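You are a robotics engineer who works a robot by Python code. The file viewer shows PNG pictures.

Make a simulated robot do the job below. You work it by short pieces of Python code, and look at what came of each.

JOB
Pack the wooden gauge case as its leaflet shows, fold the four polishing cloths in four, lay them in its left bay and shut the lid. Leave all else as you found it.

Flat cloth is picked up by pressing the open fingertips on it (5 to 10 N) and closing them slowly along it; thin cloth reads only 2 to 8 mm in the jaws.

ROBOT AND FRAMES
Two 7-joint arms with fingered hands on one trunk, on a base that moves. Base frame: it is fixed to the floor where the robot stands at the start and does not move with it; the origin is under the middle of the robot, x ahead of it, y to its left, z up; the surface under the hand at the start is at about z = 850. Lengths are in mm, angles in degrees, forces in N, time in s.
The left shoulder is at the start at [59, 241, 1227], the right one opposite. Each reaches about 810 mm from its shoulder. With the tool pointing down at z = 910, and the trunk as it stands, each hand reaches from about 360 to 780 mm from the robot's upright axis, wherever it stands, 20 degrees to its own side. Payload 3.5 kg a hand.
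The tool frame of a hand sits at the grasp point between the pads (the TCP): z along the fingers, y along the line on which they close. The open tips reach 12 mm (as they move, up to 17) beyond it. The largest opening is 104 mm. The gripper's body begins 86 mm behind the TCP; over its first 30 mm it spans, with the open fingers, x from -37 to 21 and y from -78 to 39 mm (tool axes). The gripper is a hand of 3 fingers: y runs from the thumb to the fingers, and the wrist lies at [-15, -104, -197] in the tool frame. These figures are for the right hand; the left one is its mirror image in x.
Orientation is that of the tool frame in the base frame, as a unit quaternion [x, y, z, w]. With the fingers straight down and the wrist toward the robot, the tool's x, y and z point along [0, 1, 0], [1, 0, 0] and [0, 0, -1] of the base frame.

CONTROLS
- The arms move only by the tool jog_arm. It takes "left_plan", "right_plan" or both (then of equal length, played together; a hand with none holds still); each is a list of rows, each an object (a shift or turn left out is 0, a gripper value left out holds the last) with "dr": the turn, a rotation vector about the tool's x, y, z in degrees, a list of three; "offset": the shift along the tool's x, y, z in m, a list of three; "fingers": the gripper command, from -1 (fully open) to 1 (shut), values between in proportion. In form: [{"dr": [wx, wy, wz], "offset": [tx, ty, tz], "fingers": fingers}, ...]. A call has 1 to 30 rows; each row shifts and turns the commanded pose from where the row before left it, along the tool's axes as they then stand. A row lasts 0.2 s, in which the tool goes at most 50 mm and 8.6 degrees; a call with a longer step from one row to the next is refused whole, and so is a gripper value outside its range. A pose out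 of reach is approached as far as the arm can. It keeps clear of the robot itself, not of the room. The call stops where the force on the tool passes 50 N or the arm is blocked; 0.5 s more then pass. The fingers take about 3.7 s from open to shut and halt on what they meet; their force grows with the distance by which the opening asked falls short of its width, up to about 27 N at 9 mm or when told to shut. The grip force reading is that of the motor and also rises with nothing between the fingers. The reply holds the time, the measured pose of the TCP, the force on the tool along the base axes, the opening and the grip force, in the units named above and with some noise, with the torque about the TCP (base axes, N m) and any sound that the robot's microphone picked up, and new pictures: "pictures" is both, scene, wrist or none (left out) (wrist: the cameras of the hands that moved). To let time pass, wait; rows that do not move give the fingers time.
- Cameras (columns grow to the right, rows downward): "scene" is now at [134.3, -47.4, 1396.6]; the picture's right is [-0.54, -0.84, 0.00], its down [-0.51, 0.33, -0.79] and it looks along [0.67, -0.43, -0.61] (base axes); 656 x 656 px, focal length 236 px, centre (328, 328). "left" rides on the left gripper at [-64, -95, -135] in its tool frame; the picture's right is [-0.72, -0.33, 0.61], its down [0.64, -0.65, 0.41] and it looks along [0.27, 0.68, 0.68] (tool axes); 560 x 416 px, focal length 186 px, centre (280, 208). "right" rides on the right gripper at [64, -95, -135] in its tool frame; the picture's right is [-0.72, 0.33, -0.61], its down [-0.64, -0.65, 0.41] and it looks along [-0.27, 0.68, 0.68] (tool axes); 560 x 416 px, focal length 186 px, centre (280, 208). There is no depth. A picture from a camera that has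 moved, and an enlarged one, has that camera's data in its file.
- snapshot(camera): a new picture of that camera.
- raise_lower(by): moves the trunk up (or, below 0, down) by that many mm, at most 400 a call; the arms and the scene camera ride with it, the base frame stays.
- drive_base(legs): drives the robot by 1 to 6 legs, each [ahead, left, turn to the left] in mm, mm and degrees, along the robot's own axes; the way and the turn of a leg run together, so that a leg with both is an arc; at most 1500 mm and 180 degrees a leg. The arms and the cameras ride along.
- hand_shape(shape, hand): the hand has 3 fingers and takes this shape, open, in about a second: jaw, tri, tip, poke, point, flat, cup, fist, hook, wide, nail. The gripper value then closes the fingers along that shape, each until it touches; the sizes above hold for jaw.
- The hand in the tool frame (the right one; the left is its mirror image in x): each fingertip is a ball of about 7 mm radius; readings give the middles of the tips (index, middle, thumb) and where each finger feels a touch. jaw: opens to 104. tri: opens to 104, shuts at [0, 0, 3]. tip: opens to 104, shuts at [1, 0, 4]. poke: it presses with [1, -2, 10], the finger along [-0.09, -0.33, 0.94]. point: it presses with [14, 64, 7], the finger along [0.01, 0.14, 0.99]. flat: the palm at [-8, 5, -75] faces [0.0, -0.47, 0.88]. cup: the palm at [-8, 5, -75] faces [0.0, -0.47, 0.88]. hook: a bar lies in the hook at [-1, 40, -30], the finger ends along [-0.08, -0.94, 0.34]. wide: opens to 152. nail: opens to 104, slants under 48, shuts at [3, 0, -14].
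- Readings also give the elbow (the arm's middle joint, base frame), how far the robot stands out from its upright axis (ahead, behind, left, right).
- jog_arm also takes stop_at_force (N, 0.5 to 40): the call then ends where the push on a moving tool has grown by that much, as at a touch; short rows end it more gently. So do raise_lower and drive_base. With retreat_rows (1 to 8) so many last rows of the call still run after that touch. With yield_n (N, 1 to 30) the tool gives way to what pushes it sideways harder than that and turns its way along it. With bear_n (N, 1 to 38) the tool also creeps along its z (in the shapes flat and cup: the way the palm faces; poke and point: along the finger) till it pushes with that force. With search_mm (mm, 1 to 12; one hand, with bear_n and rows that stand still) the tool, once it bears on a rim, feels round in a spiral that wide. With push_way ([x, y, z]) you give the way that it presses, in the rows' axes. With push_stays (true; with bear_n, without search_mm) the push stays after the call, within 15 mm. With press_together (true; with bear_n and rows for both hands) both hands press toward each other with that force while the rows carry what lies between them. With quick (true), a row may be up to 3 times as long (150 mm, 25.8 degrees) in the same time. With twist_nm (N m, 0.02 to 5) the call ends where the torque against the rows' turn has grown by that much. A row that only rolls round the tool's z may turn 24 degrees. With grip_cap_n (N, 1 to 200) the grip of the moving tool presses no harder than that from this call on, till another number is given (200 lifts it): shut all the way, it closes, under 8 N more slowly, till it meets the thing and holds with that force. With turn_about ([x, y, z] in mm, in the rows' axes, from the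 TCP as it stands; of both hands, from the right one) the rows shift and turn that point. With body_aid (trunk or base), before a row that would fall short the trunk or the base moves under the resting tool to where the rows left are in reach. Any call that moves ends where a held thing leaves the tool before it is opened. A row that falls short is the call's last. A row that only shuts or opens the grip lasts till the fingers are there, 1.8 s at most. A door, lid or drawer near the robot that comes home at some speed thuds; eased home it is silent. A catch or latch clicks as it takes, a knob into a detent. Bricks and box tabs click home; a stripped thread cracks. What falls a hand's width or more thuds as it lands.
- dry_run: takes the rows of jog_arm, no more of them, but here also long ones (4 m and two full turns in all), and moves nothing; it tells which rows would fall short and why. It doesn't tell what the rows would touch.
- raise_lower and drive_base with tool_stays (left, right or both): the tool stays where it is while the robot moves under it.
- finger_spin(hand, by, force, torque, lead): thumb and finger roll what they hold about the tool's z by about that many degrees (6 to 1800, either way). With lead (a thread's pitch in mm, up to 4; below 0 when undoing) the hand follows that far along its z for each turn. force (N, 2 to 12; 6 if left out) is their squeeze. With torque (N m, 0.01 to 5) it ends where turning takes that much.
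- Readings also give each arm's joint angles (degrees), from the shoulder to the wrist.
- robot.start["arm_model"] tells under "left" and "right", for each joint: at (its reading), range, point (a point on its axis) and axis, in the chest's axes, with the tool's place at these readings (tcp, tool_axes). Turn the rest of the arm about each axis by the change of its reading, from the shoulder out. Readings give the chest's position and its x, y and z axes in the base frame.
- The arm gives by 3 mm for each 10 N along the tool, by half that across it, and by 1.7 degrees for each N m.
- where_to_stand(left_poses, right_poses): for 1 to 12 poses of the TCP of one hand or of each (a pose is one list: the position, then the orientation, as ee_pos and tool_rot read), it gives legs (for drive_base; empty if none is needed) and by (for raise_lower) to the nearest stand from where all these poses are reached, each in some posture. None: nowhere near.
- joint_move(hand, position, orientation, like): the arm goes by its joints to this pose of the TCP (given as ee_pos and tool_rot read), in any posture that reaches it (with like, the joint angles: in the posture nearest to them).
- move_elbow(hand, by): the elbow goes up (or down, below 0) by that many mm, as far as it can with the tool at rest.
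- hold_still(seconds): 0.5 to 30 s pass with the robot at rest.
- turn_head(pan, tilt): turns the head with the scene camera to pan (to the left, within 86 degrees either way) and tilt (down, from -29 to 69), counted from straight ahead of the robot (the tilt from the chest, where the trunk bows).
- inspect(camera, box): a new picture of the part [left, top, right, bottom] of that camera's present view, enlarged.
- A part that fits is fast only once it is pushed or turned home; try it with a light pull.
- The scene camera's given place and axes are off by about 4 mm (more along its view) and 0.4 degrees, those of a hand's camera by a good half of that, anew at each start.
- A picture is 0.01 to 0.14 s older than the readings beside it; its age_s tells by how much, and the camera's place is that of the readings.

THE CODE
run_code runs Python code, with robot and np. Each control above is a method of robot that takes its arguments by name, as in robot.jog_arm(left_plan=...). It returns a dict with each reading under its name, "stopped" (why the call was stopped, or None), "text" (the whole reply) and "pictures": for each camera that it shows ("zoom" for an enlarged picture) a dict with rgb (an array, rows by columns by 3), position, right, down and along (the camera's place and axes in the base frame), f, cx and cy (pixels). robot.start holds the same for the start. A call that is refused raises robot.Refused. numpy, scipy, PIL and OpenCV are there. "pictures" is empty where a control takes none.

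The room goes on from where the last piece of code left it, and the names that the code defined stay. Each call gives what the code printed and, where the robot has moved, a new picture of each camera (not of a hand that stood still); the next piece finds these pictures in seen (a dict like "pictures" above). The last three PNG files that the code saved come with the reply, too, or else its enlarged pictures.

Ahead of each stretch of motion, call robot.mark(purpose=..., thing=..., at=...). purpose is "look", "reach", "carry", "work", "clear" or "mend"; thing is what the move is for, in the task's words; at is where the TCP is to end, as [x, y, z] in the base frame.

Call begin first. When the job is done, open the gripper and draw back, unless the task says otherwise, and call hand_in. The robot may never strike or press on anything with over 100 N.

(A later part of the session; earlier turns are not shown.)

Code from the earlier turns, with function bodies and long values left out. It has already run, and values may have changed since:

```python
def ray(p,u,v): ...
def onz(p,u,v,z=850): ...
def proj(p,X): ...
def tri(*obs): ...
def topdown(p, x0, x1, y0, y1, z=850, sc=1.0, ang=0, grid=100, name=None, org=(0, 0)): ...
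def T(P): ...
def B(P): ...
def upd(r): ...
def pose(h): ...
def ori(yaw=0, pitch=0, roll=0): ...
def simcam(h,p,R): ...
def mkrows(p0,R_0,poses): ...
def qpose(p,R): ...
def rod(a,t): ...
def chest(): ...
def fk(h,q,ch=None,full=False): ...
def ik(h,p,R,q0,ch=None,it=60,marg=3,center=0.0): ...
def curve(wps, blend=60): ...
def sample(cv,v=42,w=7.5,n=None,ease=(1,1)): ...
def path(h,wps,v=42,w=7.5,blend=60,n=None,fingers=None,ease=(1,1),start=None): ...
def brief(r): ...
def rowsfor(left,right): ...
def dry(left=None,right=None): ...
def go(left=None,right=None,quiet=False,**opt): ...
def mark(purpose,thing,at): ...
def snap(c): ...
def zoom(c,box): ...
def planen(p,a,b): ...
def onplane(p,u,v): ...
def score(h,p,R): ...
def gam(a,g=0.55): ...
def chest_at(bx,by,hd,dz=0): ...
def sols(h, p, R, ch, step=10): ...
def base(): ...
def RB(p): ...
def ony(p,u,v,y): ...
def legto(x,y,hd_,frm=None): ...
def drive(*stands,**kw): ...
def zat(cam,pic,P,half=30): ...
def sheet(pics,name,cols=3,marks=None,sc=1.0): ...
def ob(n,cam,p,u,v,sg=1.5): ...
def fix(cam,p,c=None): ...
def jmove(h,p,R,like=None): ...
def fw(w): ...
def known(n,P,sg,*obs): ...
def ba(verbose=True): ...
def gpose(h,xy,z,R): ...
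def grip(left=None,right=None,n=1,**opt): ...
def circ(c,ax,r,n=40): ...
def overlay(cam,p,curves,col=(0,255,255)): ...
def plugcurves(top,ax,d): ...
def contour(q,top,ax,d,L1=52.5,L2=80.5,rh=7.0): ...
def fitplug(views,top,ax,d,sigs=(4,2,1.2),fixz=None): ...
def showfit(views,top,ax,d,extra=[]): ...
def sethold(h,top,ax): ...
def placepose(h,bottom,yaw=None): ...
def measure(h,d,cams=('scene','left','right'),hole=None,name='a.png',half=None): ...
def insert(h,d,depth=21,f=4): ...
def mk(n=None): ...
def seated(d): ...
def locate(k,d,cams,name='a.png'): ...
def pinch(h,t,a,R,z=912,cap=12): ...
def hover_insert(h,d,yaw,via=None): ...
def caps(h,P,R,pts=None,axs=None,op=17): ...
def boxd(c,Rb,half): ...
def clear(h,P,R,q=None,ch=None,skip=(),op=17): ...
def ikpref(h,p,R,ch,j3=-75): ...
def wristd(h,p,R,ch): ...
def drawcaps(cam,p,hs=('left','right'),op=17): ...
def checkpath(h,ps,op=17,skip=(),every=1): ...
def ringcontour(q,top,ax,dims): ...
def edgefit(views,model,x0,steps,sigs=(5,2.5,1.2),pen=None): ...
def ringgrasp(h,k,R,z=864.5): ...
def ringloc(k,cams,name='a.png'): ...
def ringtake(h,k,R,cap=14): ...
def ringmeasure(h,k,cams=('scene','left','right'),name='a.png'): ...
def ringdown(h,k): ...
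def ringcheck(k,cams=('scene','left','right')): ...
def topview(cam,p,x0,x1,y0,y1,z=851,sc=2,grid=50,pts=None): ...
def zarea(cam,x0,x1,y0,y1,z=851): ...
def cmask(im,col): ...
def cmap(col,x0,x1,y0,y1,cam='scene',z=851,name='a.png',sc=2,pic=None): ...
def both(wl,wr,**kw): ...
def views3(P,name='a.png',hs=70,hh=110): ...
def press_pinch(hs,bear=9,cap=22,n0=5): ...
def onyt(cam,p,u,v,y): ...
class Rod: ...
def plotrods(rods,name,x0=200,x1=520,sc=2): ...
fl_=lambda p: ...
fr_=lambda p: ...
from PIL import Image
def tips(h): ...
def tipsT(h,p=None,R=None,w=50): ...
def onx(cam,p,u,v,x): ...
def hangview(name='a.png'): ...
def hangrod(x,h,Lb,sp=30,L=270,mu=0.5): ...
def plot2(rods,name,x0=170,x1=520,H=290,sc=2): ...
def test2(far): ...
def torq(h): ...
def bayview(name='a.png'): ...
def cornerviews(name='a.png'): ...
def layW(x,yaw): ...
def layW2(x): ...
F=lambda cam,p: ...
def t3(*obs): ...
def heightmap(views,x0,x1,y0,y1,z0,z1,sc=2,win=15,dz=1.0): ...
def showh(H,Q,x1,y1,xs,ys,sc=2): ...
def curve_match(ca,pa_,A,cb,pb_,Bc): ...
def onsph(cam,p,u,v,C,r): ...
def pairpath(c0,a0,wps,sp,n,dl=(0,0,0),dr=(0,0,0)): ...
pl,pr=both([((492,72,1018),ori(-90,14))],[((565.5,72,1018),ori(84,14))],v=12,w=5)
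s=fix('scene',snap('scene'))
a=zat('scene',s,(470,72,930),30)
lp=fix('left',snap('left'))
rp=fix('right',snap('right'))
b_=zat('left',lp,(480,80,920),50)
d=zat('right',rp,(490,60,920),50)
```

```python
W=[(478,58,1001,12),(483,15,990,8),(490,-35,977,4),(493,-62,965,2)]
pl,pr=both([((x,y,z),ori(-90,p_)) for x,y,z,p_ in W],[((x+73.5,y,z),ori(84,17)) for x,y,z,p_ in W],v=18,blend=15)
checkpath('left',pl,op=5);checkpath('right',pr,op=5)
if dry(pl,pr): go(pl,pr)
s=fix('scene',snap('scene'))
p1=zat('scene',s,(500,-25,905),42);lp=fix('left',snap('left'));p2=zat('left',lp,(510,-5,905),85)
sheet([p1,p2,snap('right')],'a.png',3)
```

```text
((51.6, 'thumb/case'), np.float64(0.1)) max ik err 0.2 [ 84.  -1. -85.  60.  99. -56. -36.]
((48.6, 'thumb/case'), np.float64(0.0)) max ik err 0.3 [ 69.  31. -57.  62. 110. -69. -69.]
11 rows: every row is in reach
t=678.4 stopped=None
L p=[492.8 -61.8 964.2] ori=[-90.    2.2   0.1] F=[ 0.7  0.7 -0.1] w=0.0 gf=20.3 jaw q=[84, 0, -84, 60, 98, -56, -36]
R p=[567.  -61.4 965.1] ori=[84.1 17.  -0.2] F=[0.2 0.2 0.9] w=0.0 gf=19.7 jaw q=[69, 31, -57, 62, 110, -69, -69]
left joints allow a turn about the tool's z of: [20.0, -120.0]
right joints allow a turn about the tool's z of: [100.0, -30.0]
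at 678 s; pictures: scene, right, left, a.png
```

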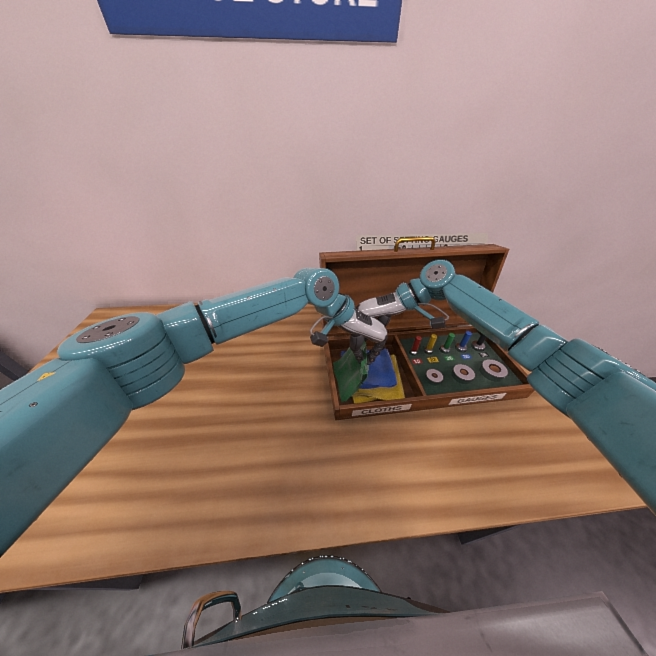

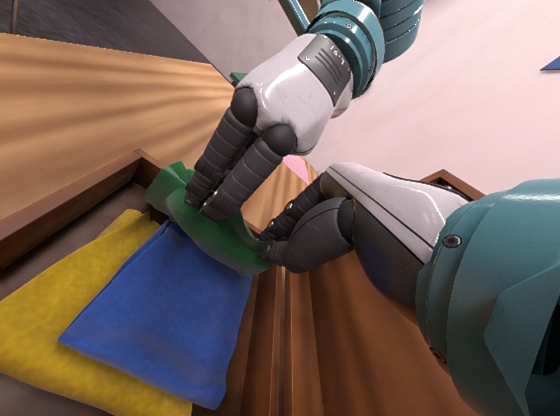

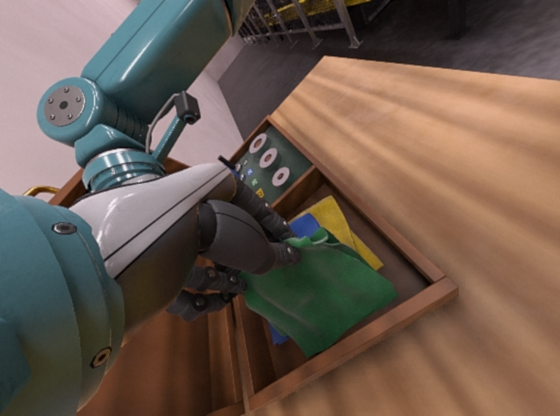

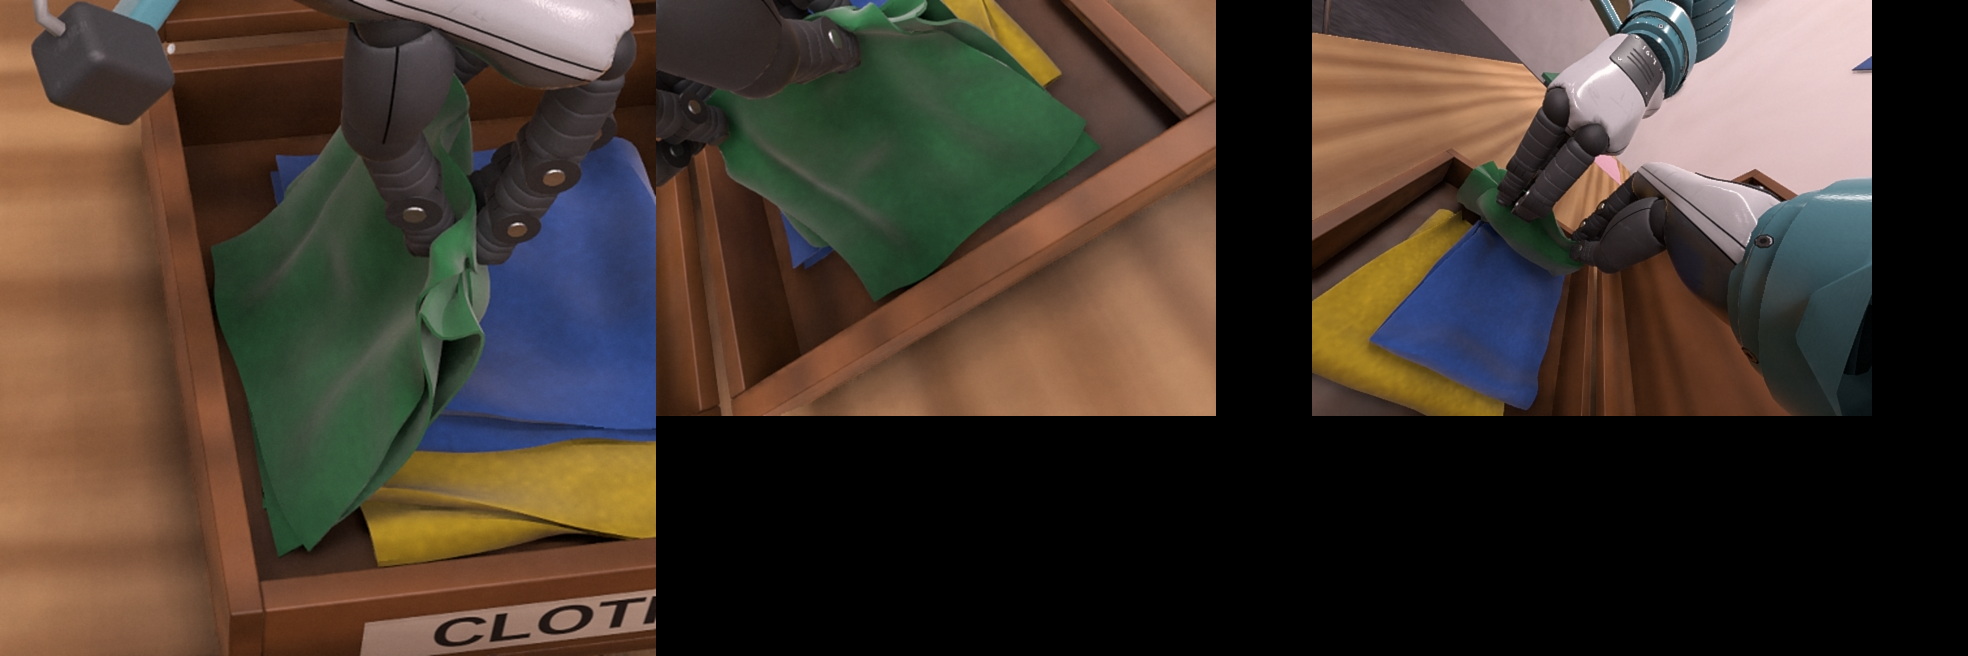

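```python
W=[(493,-89,944,0),(493,-108,922,-2),(493,-119,906,-4)]
pl,pr=both([((x,y,z),ori(-88,p_)) for x,y,z,p_ in W],[((x+73.8,y,z),ori(84,17)) for x,y,z,p_ in W],v=13,blend=15)
sk=[(a,'case') for a in('index','thumb','fingers','thumb2')]
checkpath('left',pl,op=10,skip=sk);checkpath('right',pr,op=10,skip=sk)
if dry(pl,pr): go(pl,pr)
s=fix('scene',snap('scene'))
p1=zat('scene',s,(510,-70,895),45)
sheet([p1,snap('left'),snap('right')],'a.png',3)
```

```text
((40.8, 'index/table'), np.float64(2.8)) max ik err 2.8 [ 81. -20. -90.  33. 100. -54. -43.]
((36.2, 'thumb/table'), np.float64(0.0)) max ik err 0.2 [ 65.  31. -55.  49. 113. -73. -84.]
9 rows: every row is in reach
t=680.7 stopped=None
L p=[ 492.4 -118.6  906.6] ori=[-88.1  -4.1   0.2] F=[0.4 1.  1. ] w=0.0 gf=20.2 jaw q=[80, -23, -85, 27, 96, -57, -46]
R p=[ 566.4 -119.   905.9] ori=[84.  17.1  0.4] F=[0.2 0.1 1.1] w=0.0 gf=20.2 jaw q=[65, 31, -54, 49, 112, -74, -84]
left joints allow a turn about the tool's z of: [0.0, -70.0]
right joints allow a turn about the tool's z of: [50.0, -20.0]
at 681 s; pictures: scene, right, left, a.png
```

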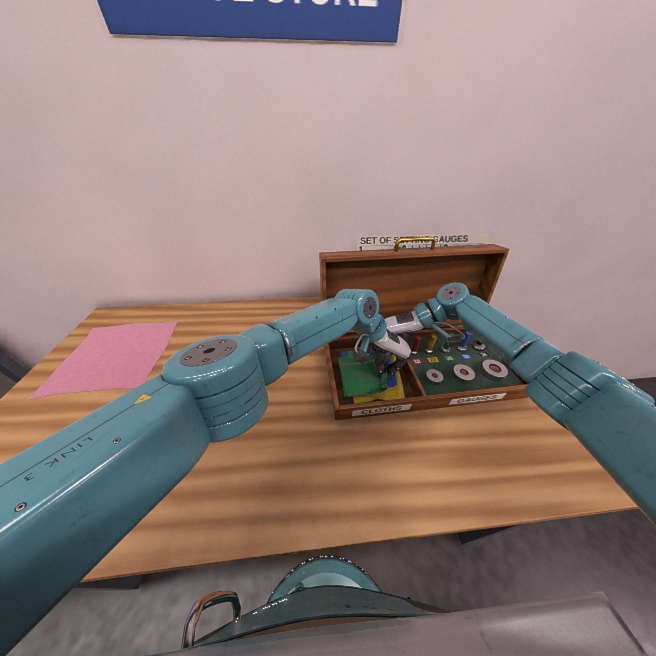

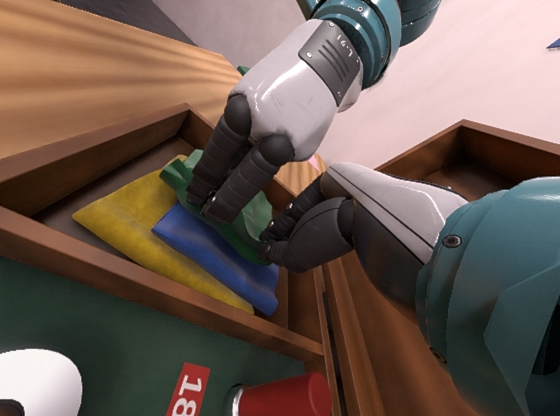

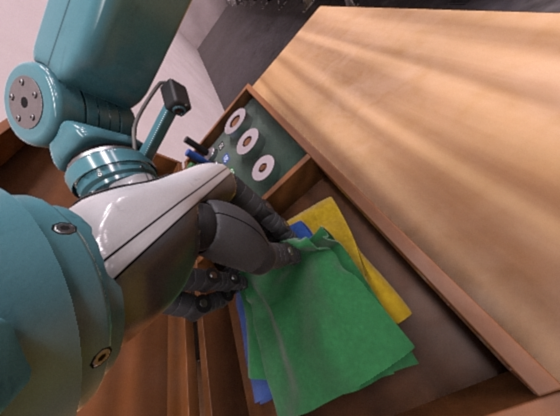

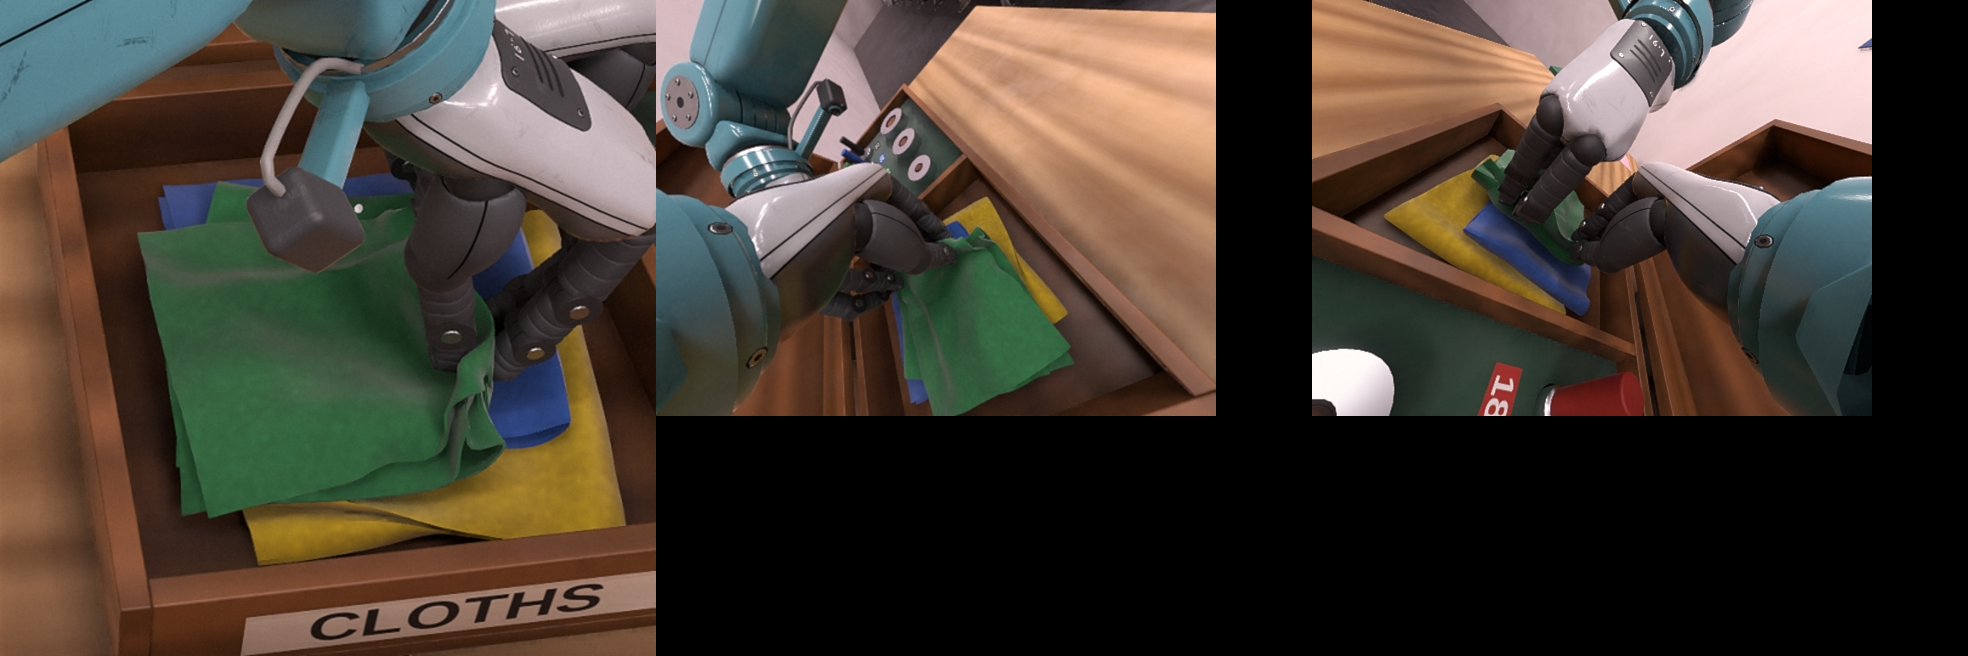

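```python
pr=path('right',[((566,-134,907),ori(84,17))],v=5)
checkpath('right',pr,op=10,skip=sk)
if dry(right=pr): go(right=pr)
s=fix('scene',snap('scene'))
p1b=zat('scene',s,(510,-70,895),45)
sheet([p1,p1b,snap('left')],'a.png',3)
```

```text
((36.2, 'thumb/table'), np.float64(0.0)) max ik err 0.0 [ 65.  32. -54.  48. 112. -75. -85.]
5 rows: every row is in reach
t=681.9 stopped=None
L p=[ 492.7 -118.8  905.7] ori=[-88.2  -4.    0.2] F=[ 2.2 -0.3  0.2] w=0.0 gf=20.0 jaw q=[80, -23, -85, 27, 96, -57, -46]
R p=[ 565.5 -134.   907.1] ori=[84.1 17.1 -0.1] F=[-2.3  1.7  0.9] w=0.0 gf=19.8 jaw q=[64, 32, -53, 48, 112, -75, -85]
right joints allow a turn about the tool's z of: [50.0, -10.0]
at 682 s; pictures: scene, right, a.png
```

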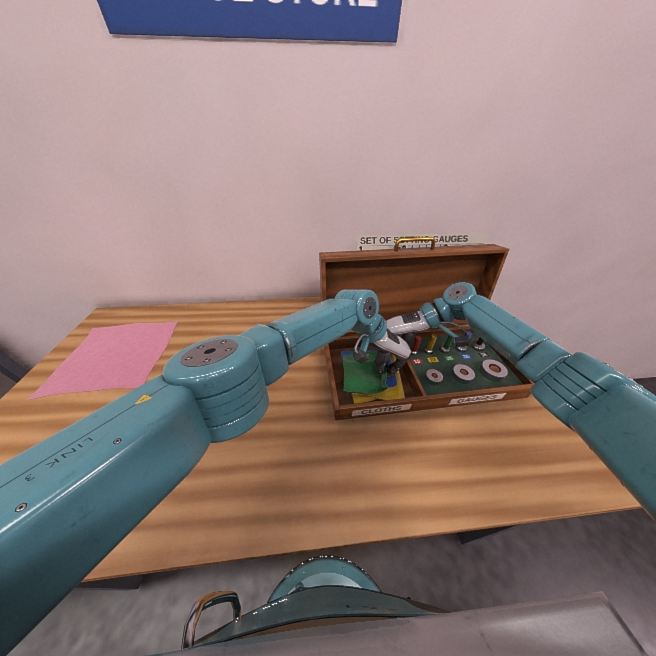

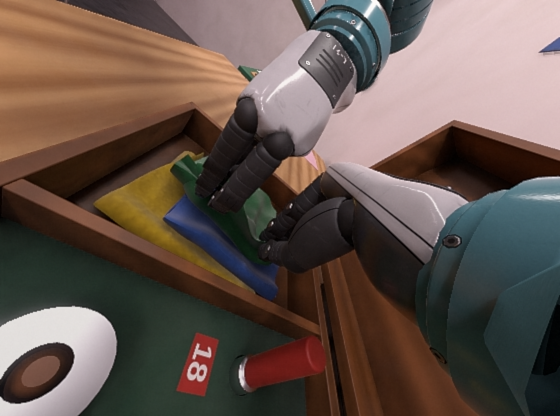

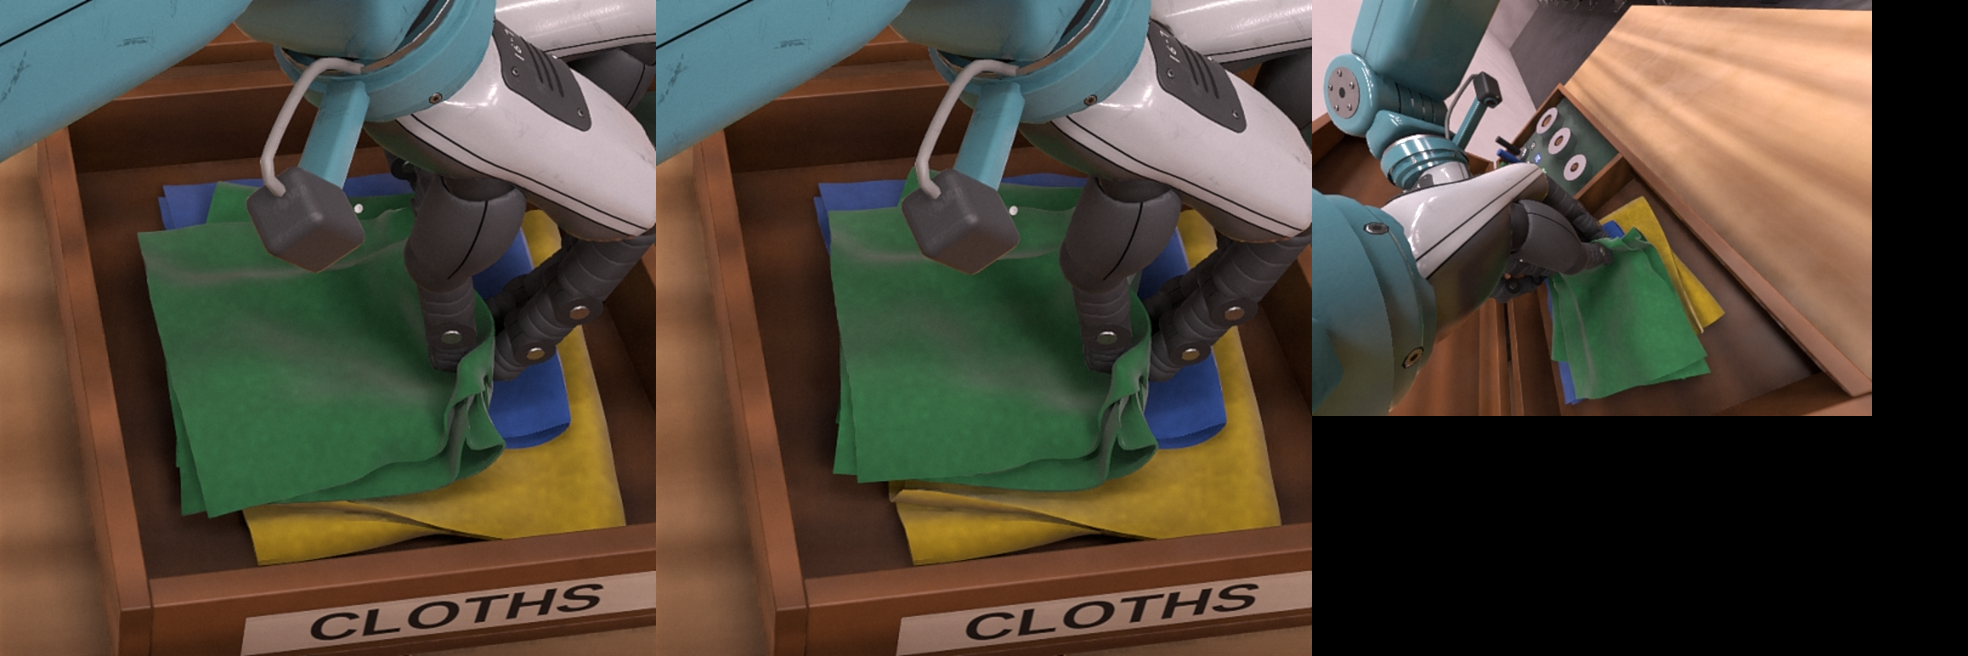

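```python
mark('clear','green polishing cloth',(545,-40,985))
grip(fw(20),fw(20))
pl,pr=both([((491,-118,950),ori(-86,0)),((480,20,995),ori(-45,0)),((540,205,975),ori(0,0))],[((565,-136,950),ori(84,12)),((550,-135,995),ori(45,0)),((540,-25,985),ori(0,0))],v=34,w=8,blend=40)
checkpath('left',pl,op=10,skip=sk);checkpath('right',pr,op=10,skip=sk)
if dry(pl,pr): go(pl,pr)
s=fix('scene',snap('scene'));rp=fix('right',snap('right'))
p1=zat('scene',s,(520,-80,890),45)
sheet([p1,snap('left'),rp],'a.png',3)
```

```text
t=683.1 stopped=None
L p=[ 492.4 -118.7  905.6] ori=[-88.1  -4.1   0.2] F=[0.1 1.  0.7] w=22.8 gf=0.0 jaw q=[80, -23, -85, 27, 96, -57, -46]
R p=[ 565.9 -134.4  907.1] ori=[84.2 17.1 -0.2] F=[ 0.1 -0.1  0.6] w=20.9 gf=0.1 jaw q=[64, 32, -53, 48, 112, -75, -85]
left_mean force: [0.9, 0.25, 0.56]
right_mean force: [-0.3, 0.62, 0.74]
left joints allow a turn about the tool's z of: [0.0, -70.0]
right joints allow a turn about the tool's z of: [50.0, -10.0]
((55.9, 'index/table'), np.float64(0.1)) max ik err 0.2 [ 93.  37. -97. 105.  49. -71.  78.]
((52.6, 'thumb/table'), np.float64(0.0)) max ik err 0.1 [ 76.  28. -73. 102.  39. -86.  67.]
14 rows: every row is in reach
t=686.3 stopped=None
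L p=[539.7 205.9 975.9] ori=[ 0.  -0.3  0. ] F=[ 0.7 -0.1  0.2] w=22.4 gf=0.0 jaw q=[96, 36, -100, 105, 50, -70, 79]
R p=[540.4 -24.1 984.6] ori=[-0.4  0.2  0. ] F=[ 0.6 -0.8  0. ] w=20.1 gf=0.0 jaw q=[76, 28, -74, 102, 39, -86, 68]
left joints allow a turn about the tool's z of: [140.0, -130.0]
right joints allow a turn about the tool's z of: [110.0, -130.0]
at 686 s; pictures: scene, right, left, a.png
```

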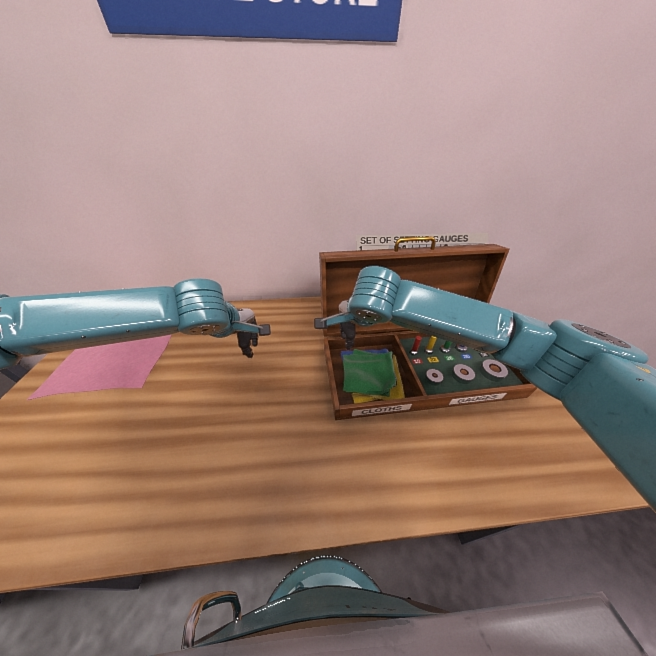

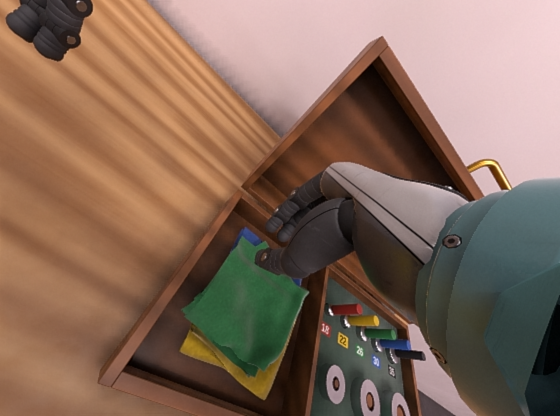

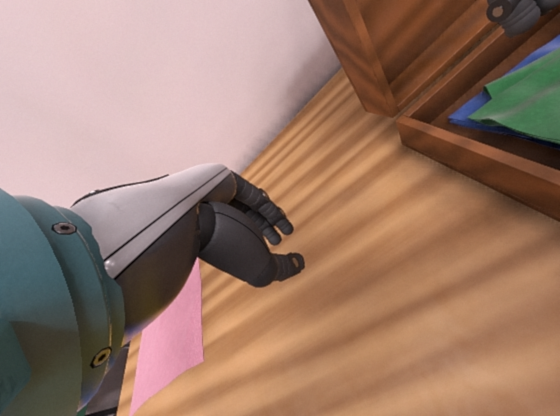

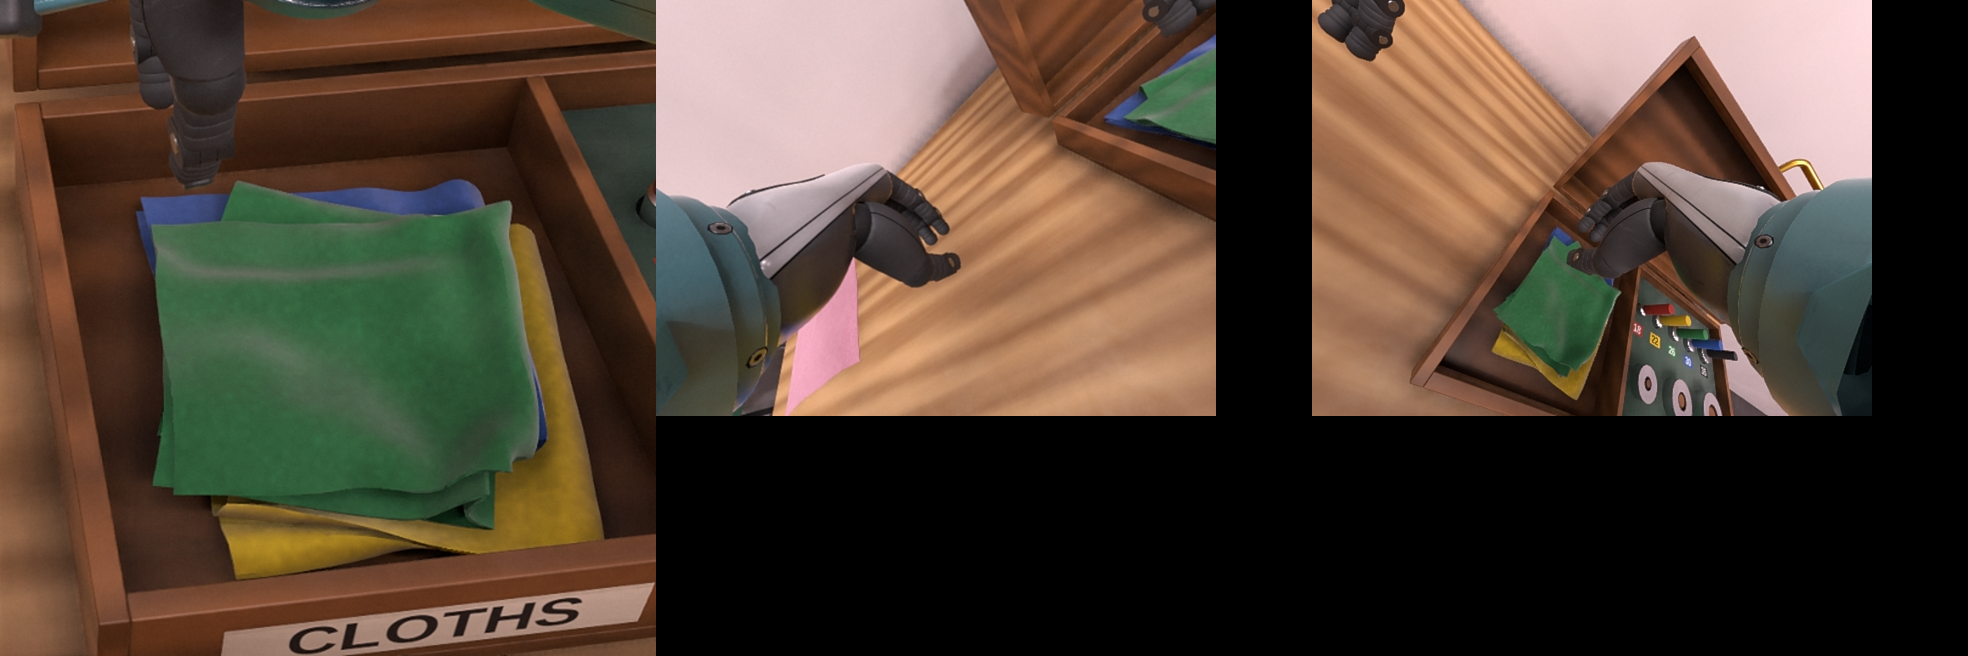

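```python
mark('reach','pink polishing cloth',(675,540,900))
r=drive((-3,620,0))
C,P_,p=cmap('pink',500,850,480,830)
sheet([snap('left'),snap('right')],'b.png',2)
```

```text
t=689.8 stopped=None
L p=[543.4 752.2 975.9] ori=[ 0.5 -0.3  0.2] F=[ 0.9  0.6 -0.3] w=22.4 gf=0.0 jaw q=[96, 36, -100, 105, 50, -70, 79]
R p=[545.6 522.9 985.1] ori=[0.2 0.2 0. ] F=[ 1.1 -0.5 -0.1] w=20.1 gf=0.1 jaw q=[76, 28, -74, 102, 40, -86, 68]
base [ -4.  615.9   0. ]
pink area 66094 {'FL': [805.0, 793.0], 'FR': [815.0, 524.0], 'NL': [531.0, 785.0], 'NR': [543.0, 515.0]}
at 690 s; pictures: scene, right, left, a.png, b.png
```

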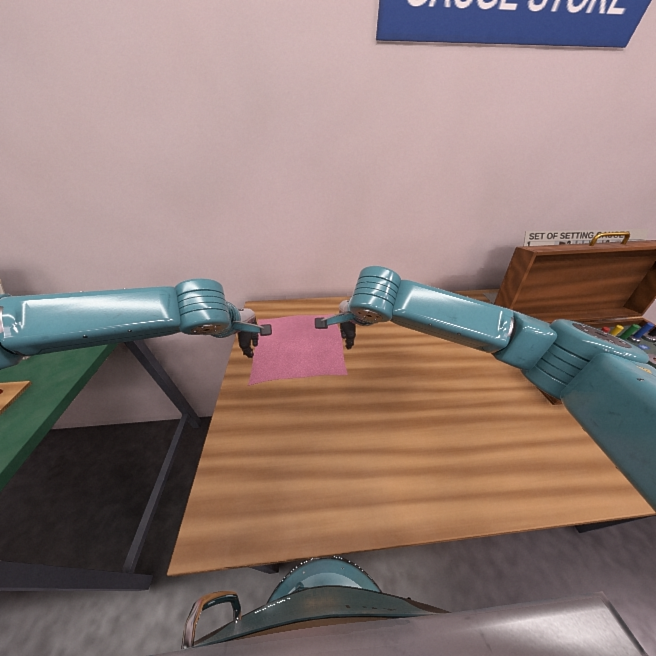

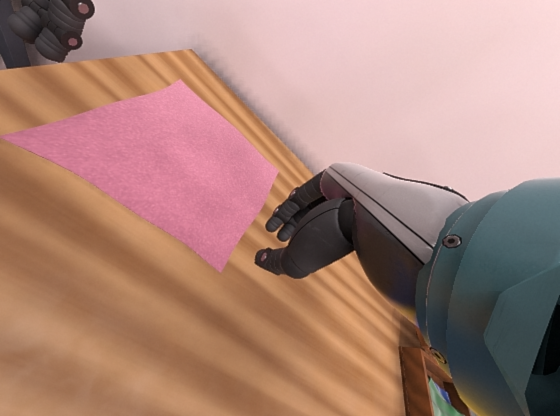

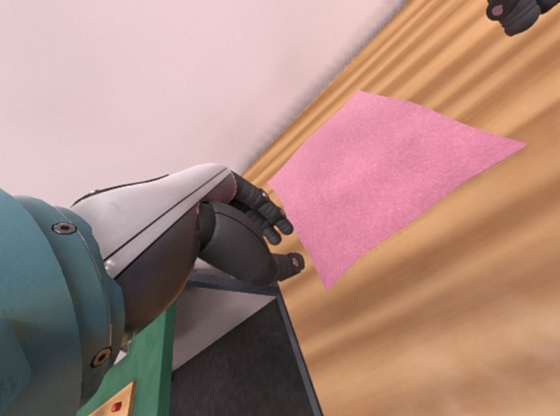

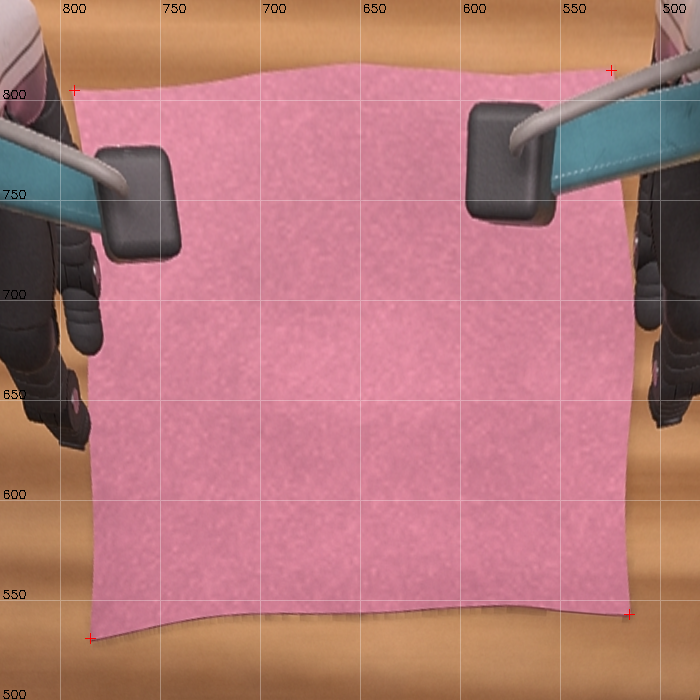

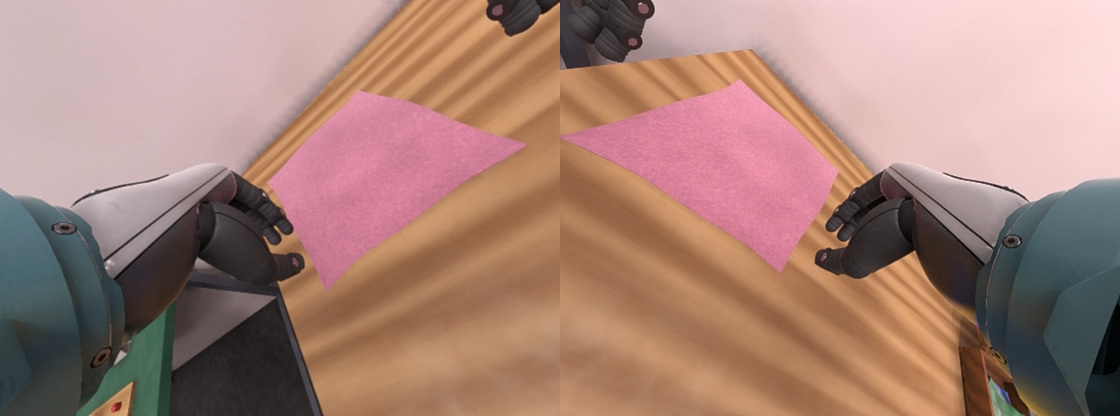

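```python
pl,pr=both([((655,765,925),ori(2.5,0.3,0)),((667.5,766,895),ori(2.5,0.3,0)),((667.5,766,866),ori(2.5,0.3,0))],[((665,533,925),ori(2.5,-0.3,0)),((678.5,533.5,895),ori(2.5,-0.3,0)),((678.5,533.5,866),ori(2.5,-0.3,0))],v=26,blend=25,fl=fw(38),fr=fw(38))
if dry(pl,pr):
    go(pl,pr)
    mark('work','pink polishing cloth',(678.5,533.5,864))
    r=press_pinch(['left','right'],bear=8,cap=20,n0=4)
    C,P_,p=cmap('pink',500,850,480,830)
    sheet([zoom('left',[200,130,480,338]),zoom('right',[80,130,360,338])],'b.png',2)
```

```text
10 rows: every row is in reach
t=692.1 stopped=None
L p=[667.5 765.5 865.5] ori=[2.6 0.1 0.1] F=[0.1 0.8 0.4] w=39.1 gf=0.0 jaw q=[82, 18, -99, 56, 53, -47, 60]
R p=[678.5 533.  865.2] ori=[ 2.3 -0.2 -0.1] F=[ 0.6 -0.2  0.8] w=37.2 gf=0.0 jaw q=[73, 5, -74, 42, 40, -52, 43]
left joints allow a turn about the tool's z of: [20.0, -40.0]
right joints allow a turn about the tool's z of: [30.0, -30.0]
t=695.7 stopped=None
L p=[667.2 764.2 864.1] ori=[ 2.6  0.3 -0.1] F=[-1.8 -0.2  8.4] w=0.0 gf=20.4 jaw q=[82, 17, -99, 55, 52, -47, 60]
R p=[678.2 534.9 863.8] ori=[ 2.5 -0.1  0.2] F=[ 0.7 -0.1  8.9] w=0.0 gf=20.0 jaw q=[73, 4, -73, 40, 40, -51, 42]
left_mean force: [-0.35, 0.62, 7.37]
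right_mean force: [0.19, -0.64, 7.15]
left joints allow a turn about the tool's z of: [20.0, -40.0]
right joints allow a turn about the tool's z of: [20.0, -30.0]
left [[-6.4, 2.2, 3.5], [11.1, 0.1, 2.9], [0.7, -11.3, 4.1]]
right [[6.2, 2.0, 4.1], [-11.5, 1.6, 2.7], [-0.2, -8.6, 4.1]]
pink area 50685 {'FL': [796.0, 776.0], 'FR': [782.0, 564.0], 'NL': [558.0, 790.0], 'NR': [561.0, 519.0]}
at 696 s; pictures: scene, right, left, a.png, b.png
```

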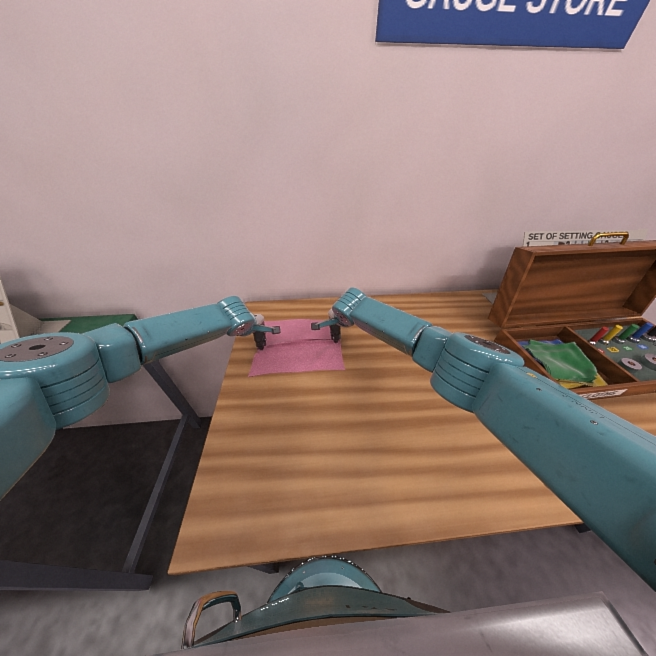

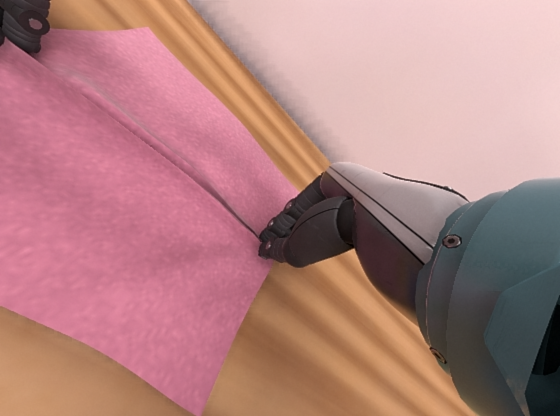

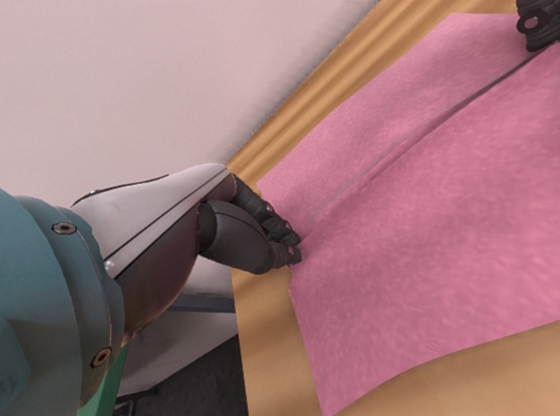

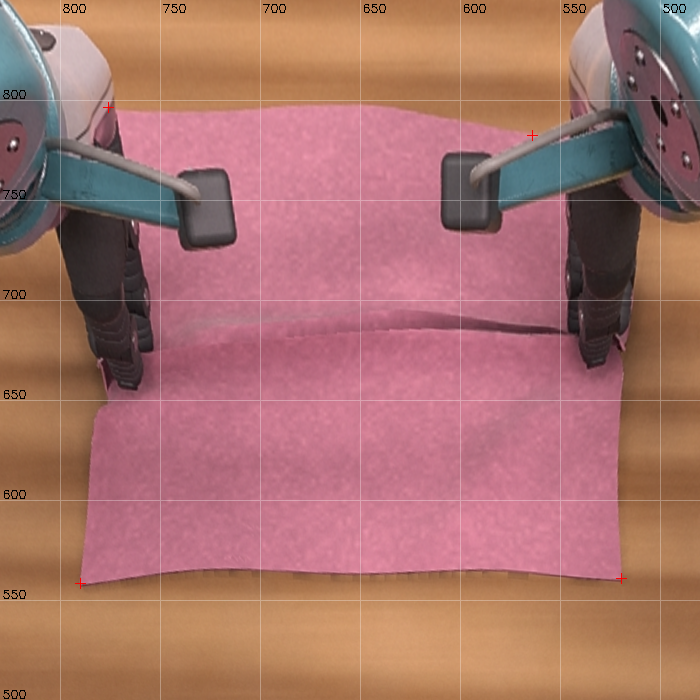

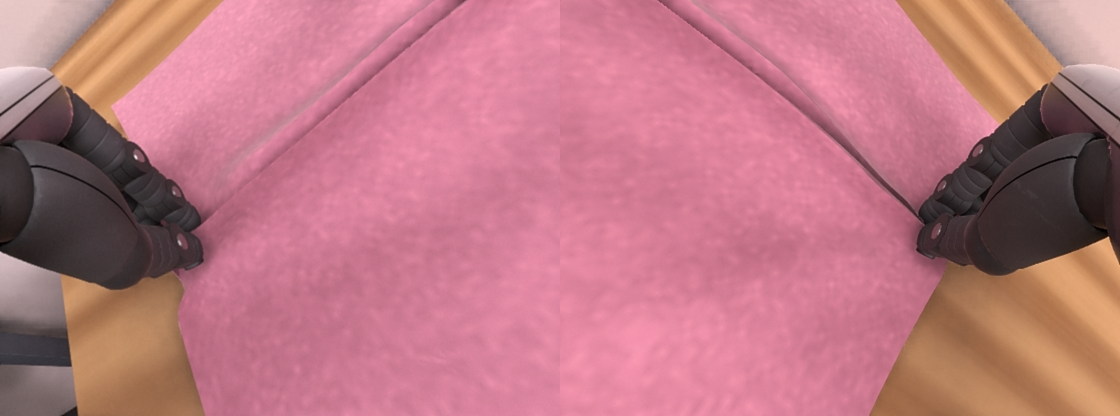

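```python
mark('mend','pink polishing cloth',(671,534,864))
pl,pr=both([((667.5,765,874),ori(2.5,0.3,0))],[((678,534,874),ori(2.5,-0.3,0))],n=2)
kw=rowsfor(pl,pr)
for k in kw: kw[k]+=[{'offset':[0,0,0],'fingers':fw(30)}]
r=upd(robot.jog_arm(**kw));brief(r)
C,P_,p=cmap('pink',500,850,480,830)
rp=fix('right',snap('right'));lp=fix('left',snap('left'))
Image.fromarray(np.hstack([topview('left',lp,500,850,480,830,851,2,50),topview('right',rp,500,850,480,830,851,2,50)])).save('b.png')
```

```text
t=697.5 stopped=None
L p=[667.7 766.9 868.2] ori=[2.7 0.1 0.1] F=[-0.9  0.6  0.2] w=28.1 gf=0.0 jaw q=[82, 18, -99, 56, 53, -48, 60]
R p=[677.9 532.8 869. ] ori=[ 2.4 -0.6 -0. ] F=[ 1.  -0.1 -0.1] w=30.8 gf=0.1 jaw q=[73, 5, -73, 42, 40, -53, 43]
left joints allow a turn about the tool's z of: [20.0, -50.0]
right joints allow a turn about the tool's z of: [30.0, -30.0]
pink area 52962 {'FL': [801.0, 775.0], 'FR': [762.0, 544.0], 'NL': [560.0, 793.0], 'NR': [555.0, 523.0]}
at 698 s; pictures: scene, right, left, a.png, b.png
```

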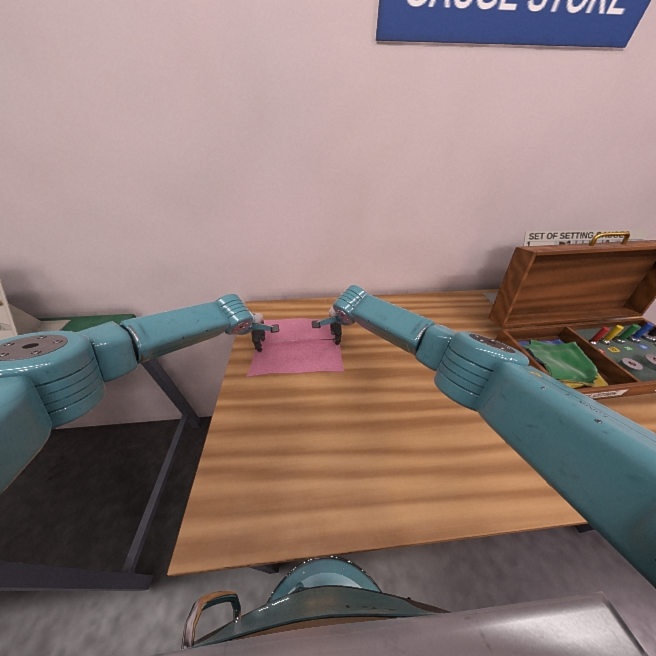

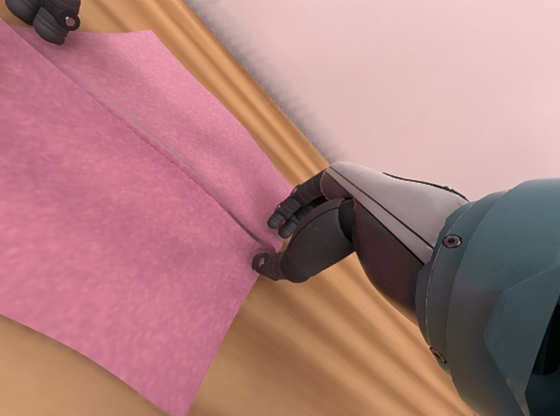

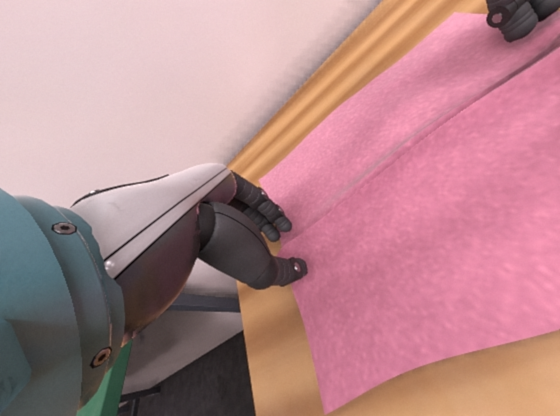

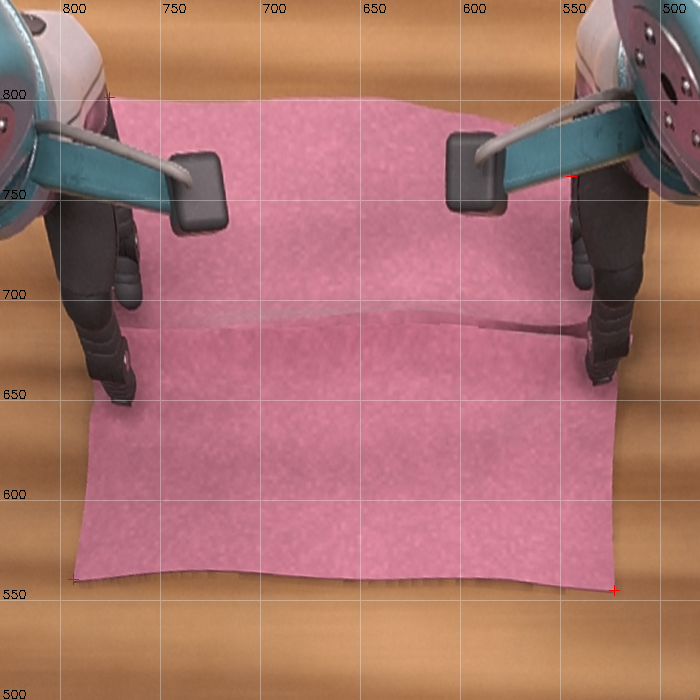

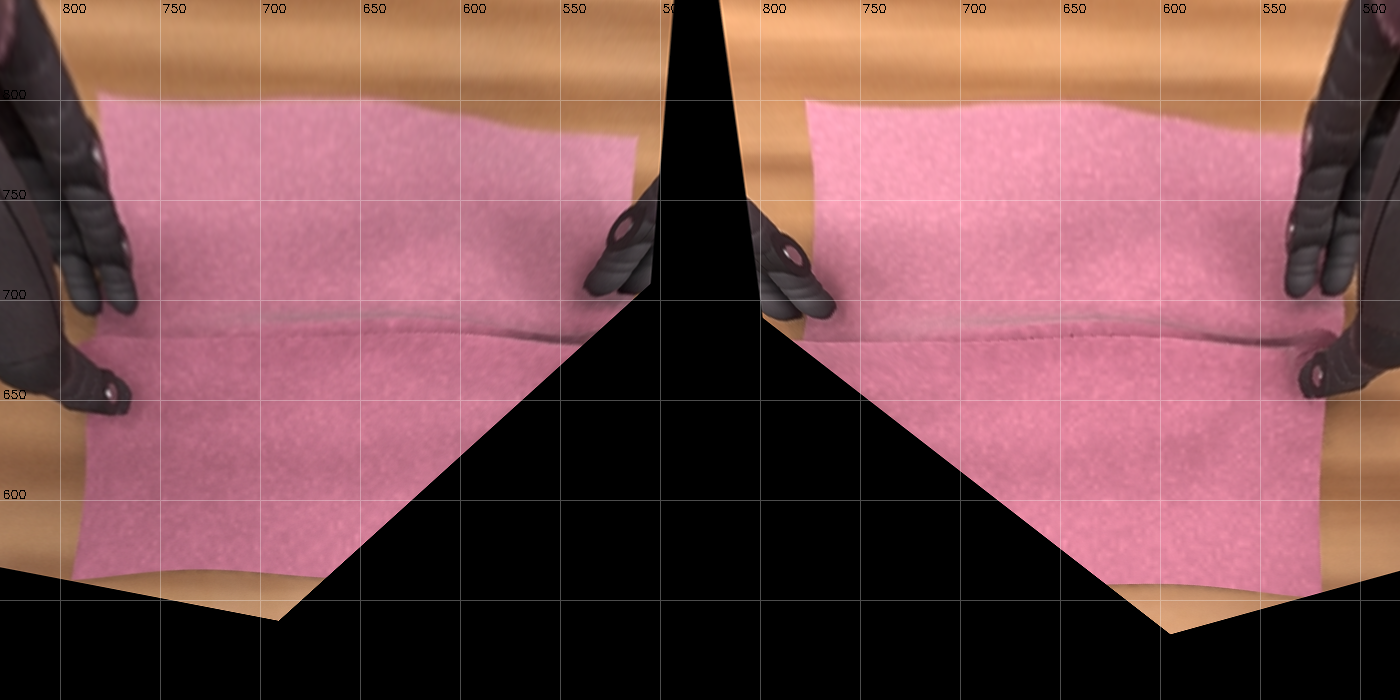

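```python
pl,pr=both([((674,765,872),ori(-1,-0.1,0)),((680,763,866),ori(-2,-0.1,0))],[((674,534,872),ori(-1,0.1,0)),((670,536,866),ori(-2,0.1,0))],v=6,blend=4)
if dry(pl,pr):
    go(pl,pr)
    r=press_pinch(['left','right'],bear=9,cap=20,n0=4)
    C,P_,p=cmap('pink',500,850,480,830)
    rp=fix('right',snap('right'));lp=fix('left',snap('left'))
    Image.fromarray(np.hstack([topview('left',lp,500,850,480,830,851,2,50),topview('right',rp,500,850,480,830,851,2,50)])).save('b.png')
```

```text
4 rows: every row is in reach
t=698.8 stopped=None
L p=[680.1 762.2 866.3] ori=[-2.3  0.1  0.1] F=[0.4 0.5 0.9] w=28.1 gf=0.0 jaw q=[82, 15, -97, 49, 58, -44, 48]
R p=[669.4 535.4 865.9] ori=[-2.1  0.1 -0.2] F=[ 1.2 -0.9  0.7] w=30.8 gf=0.0 jaw q=[72, 6, -74, 47, 35, -57, 52]
left joints allow a turn about the tool's z of: [20.0, -40.0]
right joints allow a turn about the tool's z of: [30.0, -40.0]
t=702.2 stopped=None
L p=[680.4 762.1 862.6] ori=[-2.3  0.3 -0. ] F=[-1.2 -0.5  9.7] w=0.0 gf=19.6 jaw q=[81, 15, -97, 47, 58, -43, 48]
R p=[669.  537.  862.8] ori=[-2.   0.3 -0. ] F=[-1.1  0.1  9.1] w=0.0 gf=19.8 jaw q=[71, 5, -74, 45, 34, -56, 51]
left_mean force: [-0.38, 0.34, 7.9]
right_mean force: [-0.42, -0.09, 7.97]
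left joints allow a turn about the tool's z of: [20.0, -40.0]
right joints allow a turn about the tool's z of: [30.0, -40.0]
left [[-6.5, 3.4, 4.3], [10.7, 3.5, 3.9], [0.5, -11.5, 3.7]]
right [[6.0, 0.6, 2.4], [-12.8, -0.3, 2.4], [-1.0, -12.2, 2.9]]
pink area 45448 {'FL': [780.0, 762.0], 'FR': [743.0, 552.0], 'NL': [572.0, 796.0], 'NR': [558.0, 526.0]}
at 702 s; pictures: scene, right, left, a.png, b.png
```

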